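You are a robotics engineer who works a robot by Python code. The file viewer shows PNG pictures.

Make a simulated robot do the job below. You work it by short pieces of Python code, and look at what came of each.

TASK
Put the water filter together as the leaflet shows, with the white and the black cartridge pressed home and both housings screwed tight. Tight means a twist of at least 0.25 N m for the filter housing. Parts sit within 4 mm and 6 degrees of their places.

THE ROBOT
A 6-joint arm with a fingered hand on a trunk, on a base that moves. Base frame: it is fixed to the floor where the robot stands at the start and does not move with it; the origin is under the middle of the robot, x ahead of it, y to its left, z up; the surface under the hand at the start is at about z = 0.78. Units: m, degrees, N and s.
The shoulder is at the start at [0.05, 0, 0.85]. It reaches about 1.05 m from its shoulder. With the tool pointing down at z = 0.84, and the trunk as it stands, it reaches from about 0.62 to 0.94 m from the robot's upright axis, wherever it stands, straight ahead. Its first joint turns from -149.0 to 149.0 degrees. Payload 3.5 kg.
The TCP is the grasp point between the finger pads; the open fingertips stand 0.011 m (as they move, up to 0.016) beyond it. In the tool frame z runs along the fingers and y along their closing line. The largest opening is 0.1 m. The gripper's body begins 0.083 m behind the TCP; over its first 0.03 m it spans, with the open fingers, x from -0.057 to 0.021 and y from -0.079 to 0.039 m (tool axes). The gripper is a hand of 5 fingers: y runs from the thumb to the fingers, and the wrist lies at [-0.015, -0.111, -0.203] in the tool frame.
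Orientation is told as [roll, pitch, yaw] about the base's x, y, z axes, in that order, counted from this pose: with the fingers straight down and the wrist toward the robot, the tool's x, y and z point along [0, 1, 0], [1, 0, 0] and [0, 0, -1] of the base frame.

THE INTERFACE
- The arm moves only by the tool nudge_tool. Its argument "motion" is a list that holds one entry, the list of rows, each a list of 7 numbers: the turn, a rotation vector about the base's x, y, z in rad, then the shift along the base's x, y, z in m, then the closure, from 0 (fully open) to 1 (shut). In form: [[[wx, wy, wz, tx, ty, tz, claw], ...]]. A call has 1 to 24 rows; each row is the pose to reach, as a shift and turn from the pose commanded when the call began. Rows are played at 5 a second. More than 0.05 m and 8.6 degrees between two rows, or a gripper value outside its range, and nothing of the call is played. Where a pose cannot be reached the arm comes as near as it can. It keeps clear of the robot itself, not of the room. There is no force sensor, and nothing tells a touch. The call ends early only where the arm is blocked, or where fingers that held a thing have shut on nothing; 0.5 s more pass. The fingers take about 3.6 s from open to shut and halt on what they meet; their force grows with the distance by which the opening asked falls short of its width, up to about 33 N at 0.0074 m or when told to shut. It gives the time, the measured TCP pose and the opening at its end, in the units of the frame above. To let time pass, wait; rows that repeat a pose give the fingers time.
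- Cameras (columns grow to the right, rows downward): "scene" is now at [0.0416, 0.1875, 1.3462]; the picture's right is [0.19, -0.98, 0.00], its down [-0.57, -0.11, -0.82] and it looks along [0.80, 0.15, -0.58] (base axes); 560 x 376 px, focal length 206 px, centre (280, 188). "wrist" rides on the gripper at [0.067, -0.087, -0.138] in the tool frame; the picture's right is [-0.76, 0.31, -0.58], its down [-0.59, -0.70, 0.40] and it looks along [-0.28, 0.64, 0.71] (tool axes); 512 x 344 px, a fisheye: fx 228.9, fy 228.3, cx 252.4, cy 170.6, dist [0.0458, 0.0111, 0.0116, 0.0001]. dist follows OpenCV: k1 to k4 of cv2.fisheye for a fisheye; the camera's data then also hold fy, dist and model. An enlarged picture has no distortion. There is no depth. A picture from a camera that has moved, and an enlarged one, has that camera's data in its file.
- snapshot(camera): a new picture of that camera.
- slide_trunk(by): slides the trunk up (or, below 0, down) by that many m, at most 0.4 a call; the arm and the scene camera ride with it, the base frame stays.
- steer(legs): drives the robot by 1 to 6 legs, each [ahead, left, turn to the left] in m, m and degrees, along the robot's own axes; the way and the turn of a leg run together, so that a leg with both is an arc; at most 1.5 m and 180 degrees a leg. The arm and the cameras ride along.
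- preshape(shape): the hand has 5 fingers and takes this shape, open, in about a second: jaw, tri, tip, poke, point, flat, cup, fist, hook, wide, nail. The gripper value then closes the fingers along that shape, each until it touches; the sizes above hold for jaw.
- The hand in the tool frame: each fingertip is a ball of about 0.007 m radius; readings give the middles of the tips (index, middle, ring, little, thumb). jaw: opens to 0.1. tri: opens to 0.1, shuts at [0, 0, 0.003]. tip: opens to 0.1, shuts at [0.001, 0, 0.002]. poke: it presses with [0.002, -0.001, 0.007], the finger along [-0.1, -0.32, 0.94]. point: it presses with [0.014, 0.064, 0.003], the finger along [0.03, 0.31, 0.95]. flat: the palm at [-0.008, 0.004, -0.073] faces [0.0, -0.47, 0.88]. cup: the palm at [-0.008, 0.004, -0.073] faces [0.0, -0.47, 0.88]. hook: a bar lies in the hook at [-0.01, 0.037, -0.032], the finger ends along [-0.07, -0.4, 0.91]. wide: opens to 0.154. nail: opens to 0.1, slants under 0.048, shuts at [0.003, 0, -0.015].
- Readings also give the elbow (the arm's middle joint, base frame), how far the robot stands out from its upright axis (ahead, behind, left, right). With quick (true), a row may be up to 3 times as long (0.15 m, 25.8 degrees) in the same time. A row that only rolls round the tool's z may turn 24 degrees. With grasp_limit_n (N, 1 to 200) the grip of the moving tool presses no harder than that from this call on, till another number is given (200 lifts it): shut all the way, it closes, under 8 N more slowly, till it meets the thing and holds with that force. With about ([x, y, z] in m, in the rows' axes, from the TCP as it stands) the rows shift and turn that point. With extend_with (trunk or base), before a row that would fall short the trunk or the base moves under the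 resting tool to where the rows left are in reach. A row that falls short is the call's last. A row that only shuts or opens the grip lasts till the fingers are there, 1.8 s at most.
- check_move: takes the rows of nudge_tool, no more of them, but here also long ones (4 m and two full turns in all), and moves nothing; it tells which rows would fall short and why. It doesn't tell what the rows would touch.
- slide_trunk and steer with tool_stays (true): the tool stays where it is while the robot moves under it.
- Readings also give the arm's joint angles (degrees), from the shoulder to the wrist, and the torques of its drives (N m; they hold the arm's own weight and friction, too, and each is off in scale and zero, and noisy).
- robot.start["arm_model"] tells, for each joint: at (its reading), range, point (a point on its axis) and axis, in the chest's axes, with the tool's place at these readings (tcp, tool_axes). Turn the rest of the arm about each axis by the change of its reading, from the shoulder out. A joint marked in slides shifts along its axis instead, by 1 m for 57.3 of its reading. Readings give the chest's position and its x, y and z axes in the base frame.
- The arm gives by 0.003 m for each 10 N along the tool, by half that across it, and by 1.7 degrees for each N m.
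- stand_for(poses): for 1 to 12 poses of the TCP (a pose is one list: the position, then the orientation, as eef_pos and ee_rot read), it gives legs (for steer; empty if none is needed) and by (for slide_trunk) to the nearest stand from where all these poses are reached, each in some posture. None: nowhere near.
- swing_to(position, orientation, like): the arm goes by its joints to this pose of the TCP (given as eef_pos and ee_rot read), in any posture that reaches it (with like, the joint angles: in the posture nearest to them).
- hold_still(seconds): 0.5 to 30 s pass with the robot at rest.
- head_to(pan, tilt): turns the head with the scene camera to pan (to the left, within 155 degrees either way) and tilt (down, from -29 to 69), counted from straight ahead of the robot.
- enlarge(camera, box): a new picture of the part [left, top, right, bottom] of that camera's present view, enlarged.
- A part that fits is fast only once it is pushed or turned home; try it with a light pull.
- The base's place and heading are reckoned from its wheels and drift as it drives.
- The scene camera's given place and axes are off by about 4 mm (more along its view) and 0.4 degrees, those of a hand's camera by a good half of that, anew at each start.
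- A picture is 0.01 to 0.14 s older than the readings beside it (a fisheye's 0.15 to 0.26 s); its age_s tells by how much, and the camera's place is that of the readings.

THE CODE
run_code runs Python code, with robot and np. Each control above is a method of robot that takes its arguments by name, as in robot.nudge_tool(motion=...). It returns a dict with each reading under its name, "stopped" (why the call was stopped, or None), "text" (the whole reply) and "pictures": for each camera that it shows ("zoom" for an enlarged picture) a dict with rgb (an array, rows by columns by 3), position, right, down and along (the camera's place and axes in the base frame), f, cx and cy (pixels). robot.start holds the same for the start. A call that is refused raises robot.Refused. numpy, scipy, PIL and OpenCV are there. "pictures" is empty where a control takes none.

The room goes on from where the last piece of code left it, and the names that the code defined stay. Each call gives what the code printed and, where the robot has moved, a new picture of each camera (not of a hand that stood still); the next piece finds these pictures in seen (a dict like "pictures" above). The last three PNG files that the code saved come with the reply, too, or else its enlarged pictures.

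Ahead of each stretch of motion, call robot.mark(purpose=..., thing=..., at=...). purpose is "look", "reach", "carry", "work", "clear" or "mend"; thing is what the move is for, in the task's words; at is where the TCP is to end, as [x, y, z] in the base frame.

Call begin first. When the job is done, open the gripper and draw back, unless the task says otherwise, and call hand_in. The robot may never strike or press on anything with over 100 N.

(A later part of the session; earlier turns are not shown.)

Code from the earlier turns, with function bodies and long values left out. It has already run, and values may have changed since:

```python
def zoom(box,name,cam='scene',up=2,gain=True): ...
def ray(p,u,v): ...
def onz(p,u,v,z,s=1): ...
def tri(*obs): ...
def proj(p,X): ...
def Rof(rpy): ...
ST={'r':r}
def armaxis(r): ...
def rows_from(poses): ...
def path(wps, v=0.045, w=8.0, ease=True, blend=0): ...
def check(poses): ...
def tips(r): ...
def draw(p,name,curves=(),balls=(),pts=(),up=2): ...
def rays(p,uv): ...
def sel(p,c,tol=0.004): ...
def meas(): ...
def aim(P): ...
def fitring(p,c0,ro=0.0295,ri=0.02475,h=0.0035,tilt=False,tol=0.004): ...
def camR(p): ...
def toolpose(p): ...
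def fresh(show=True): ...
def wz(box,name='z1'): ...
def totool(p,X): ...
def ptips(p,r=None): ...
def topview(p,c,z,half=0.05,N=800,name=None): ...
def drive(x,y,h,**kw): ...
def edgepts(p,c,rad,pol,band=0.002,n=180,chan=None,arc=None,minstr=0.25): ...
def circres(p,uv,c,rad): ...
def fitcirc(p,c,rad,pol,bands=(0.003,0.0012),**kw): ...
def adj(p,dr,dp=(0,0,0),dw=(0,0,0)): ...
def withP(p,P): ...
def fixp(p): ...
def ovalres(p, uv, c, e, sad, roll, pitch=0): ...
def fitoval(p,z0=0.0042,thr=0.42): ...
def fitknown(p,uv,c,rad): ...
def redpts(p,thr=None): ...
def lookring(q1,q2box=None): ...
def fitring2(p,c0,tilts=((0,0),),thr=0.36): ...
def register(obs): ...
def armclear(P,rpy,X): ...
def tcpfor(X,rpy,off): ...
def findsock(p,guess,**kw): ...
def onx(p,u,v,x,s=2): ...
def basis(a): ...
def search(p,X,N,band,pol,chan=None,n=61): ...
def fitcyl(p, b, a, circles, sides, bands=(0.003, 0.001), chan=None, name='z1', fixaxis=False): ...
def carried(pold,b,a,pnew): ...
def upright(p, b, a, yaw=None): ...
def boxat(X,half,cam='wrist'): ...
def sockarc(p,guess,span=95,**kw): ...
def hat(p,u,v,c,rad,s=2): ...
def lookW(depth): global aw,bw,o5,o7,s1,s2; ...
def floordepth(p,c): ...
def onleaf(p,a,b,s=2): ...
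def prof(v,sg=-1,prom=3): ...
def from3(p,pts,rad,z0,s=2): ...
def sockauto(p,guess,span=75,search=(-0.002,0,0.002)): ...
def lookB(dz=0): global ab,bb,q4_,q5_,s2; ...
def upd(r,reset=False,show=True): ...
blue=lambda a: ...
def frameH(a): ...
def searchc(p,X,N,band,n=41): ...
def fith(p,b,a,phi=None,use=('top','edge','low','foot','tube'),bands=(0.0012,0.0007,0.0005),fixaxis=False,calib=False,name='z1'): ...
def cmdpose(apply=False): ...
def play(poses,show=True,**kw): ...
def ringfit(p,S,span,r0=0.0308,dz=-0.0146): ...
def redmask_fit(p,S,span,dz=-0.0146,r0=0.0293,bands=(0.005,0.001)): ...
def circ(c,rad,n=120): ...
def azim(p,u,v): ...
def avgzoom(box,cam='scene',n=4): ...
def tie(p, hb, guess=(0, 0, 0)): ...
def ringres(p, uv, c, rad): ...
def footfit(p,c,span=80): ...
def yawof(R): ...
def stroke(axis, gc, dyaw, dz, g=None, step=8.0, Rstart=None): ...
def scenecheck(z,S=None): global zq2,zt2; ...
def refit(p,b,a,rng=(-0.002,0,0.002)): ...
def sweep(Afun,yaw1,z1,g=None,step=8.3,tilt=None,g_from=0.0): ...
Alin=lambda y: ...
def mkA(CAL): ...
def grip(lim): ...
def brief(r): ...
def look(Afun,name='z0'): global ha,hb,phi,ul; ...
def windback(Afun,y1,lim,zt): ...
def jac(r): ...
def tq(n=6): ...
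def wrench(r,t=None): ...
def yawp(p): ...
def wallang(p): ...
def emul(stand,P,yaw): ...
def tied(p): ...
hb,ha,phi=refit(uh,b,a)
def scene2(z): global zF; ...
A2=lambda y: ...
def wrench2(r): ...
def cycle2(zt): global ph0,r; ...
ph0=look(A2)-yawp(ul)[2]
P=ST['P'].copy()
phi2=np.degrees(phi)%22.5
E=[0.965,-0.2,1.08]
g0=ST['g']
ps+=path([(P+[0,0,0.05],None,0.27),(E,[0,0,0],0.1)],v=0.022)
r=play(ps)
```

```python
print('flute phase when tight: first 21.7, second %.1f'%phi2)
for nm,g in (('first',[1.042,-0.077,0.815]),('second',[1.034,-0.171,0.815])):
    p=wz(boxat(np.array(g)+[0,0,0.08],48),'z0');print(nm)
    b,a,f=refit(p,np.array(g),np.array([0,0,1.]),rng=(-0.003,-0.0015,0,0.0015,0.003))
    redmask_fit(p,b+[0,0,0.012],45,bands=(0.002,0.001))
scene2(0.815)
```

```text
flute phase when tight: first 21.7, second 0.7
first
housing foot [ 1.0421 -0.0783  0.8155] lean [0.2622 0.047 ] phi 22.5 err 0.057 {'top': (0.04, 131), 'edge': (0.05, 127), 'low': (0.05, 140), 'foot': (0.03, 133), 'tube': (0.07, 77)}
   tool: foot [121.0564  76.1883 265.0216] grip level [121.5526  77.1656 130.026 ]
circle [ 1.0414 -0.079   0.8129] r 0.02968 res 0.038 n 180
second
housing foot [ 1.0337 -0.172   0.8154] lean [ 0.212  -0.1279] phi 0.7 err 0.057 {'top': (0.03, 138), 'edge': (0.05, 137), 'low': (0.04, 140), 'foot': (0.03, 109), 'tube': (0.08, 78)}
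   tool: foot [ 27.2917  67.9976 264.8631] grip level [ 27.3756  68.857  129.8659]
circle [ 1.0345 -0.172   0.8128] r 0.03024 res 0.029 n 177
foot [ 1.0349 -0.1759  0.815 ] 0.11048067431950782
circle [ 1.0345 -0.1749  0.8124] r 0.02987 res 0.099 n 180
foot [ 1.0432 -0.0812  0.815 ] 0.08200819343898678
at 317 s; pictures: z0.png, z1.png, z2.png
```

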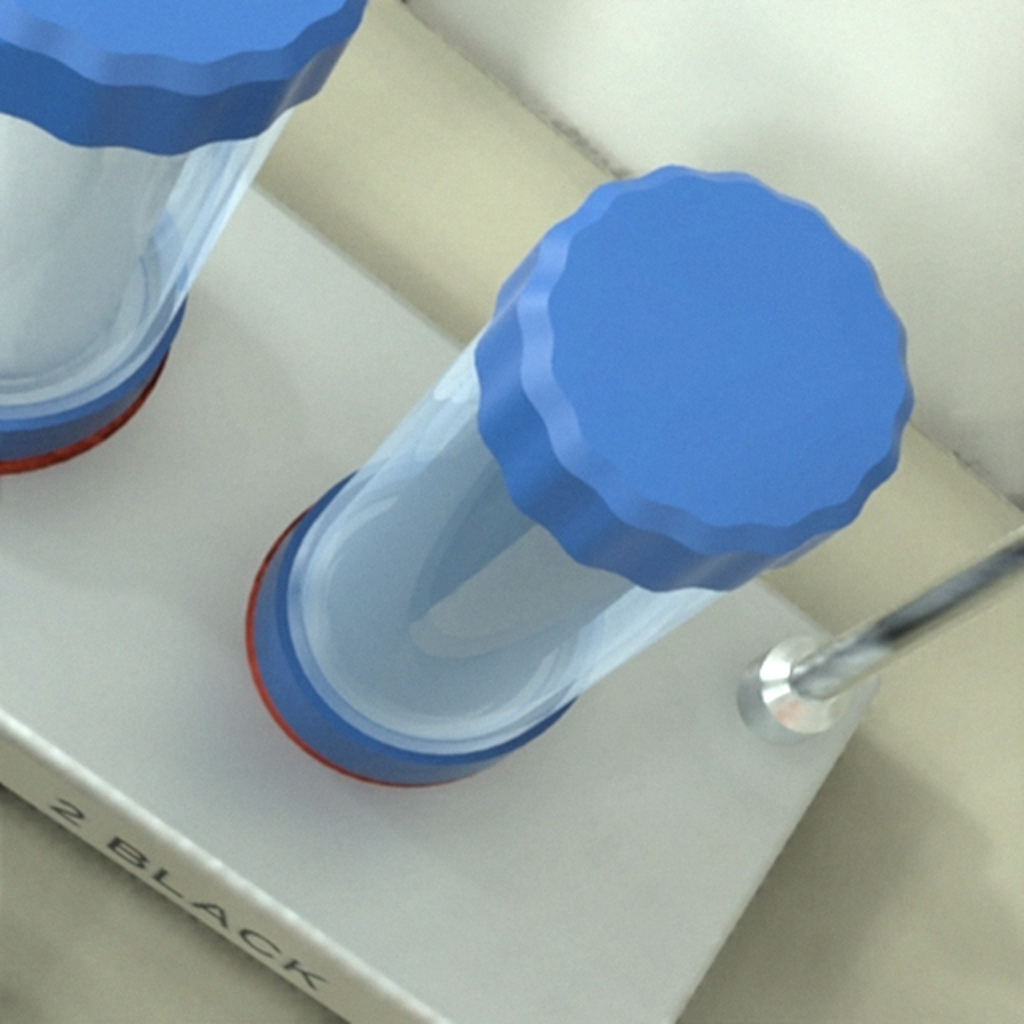

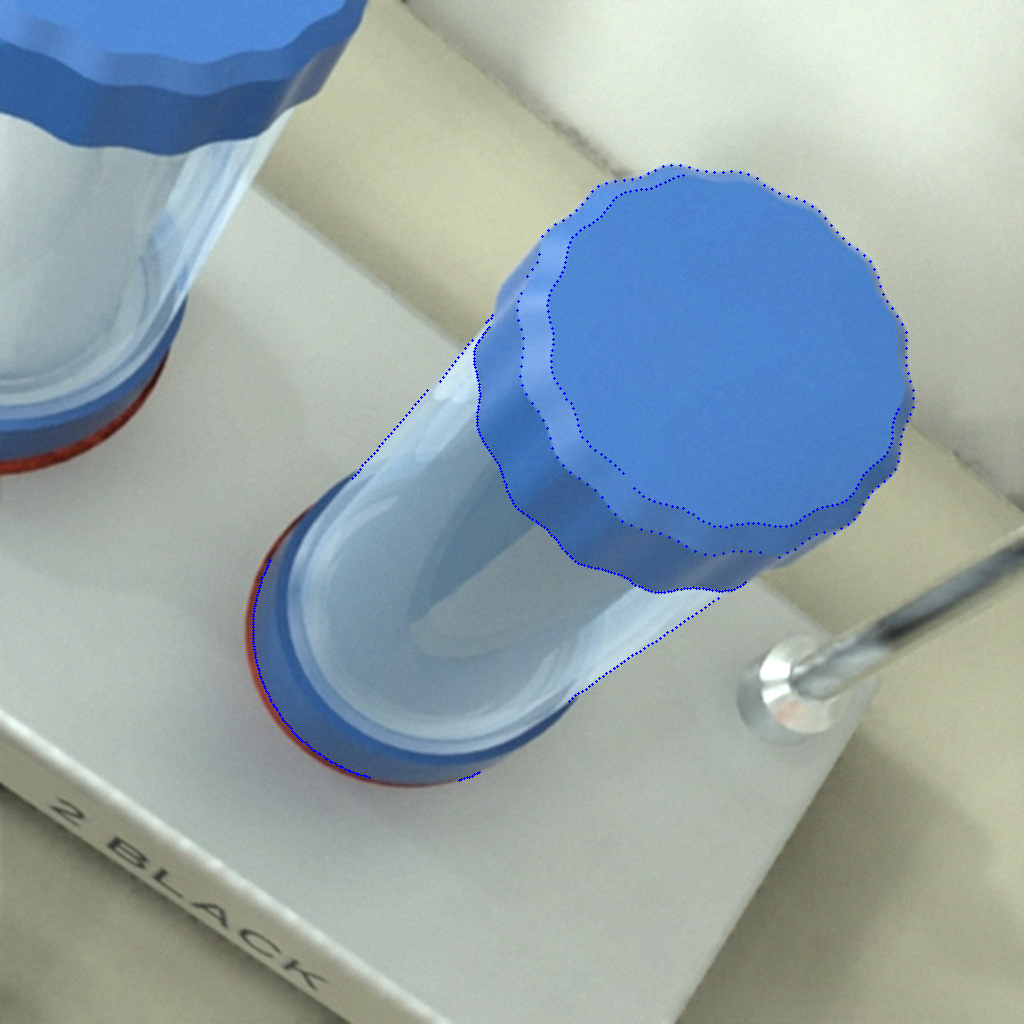

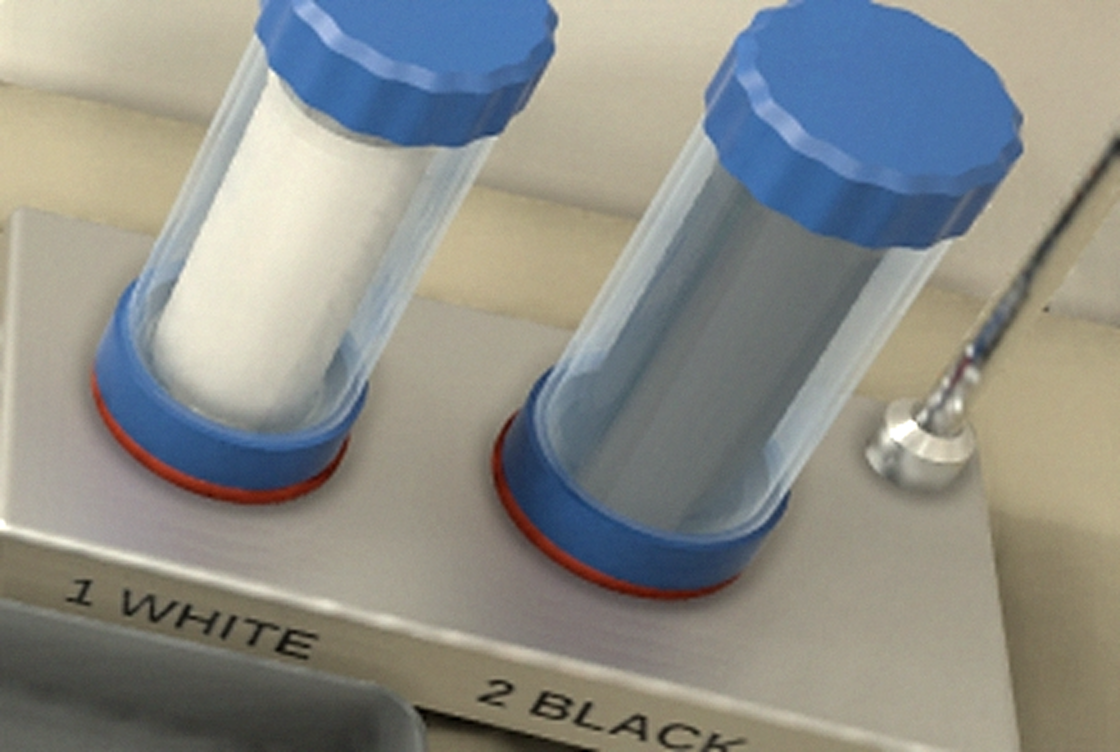

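Request:
hand_in()

```text
Handed in.
```

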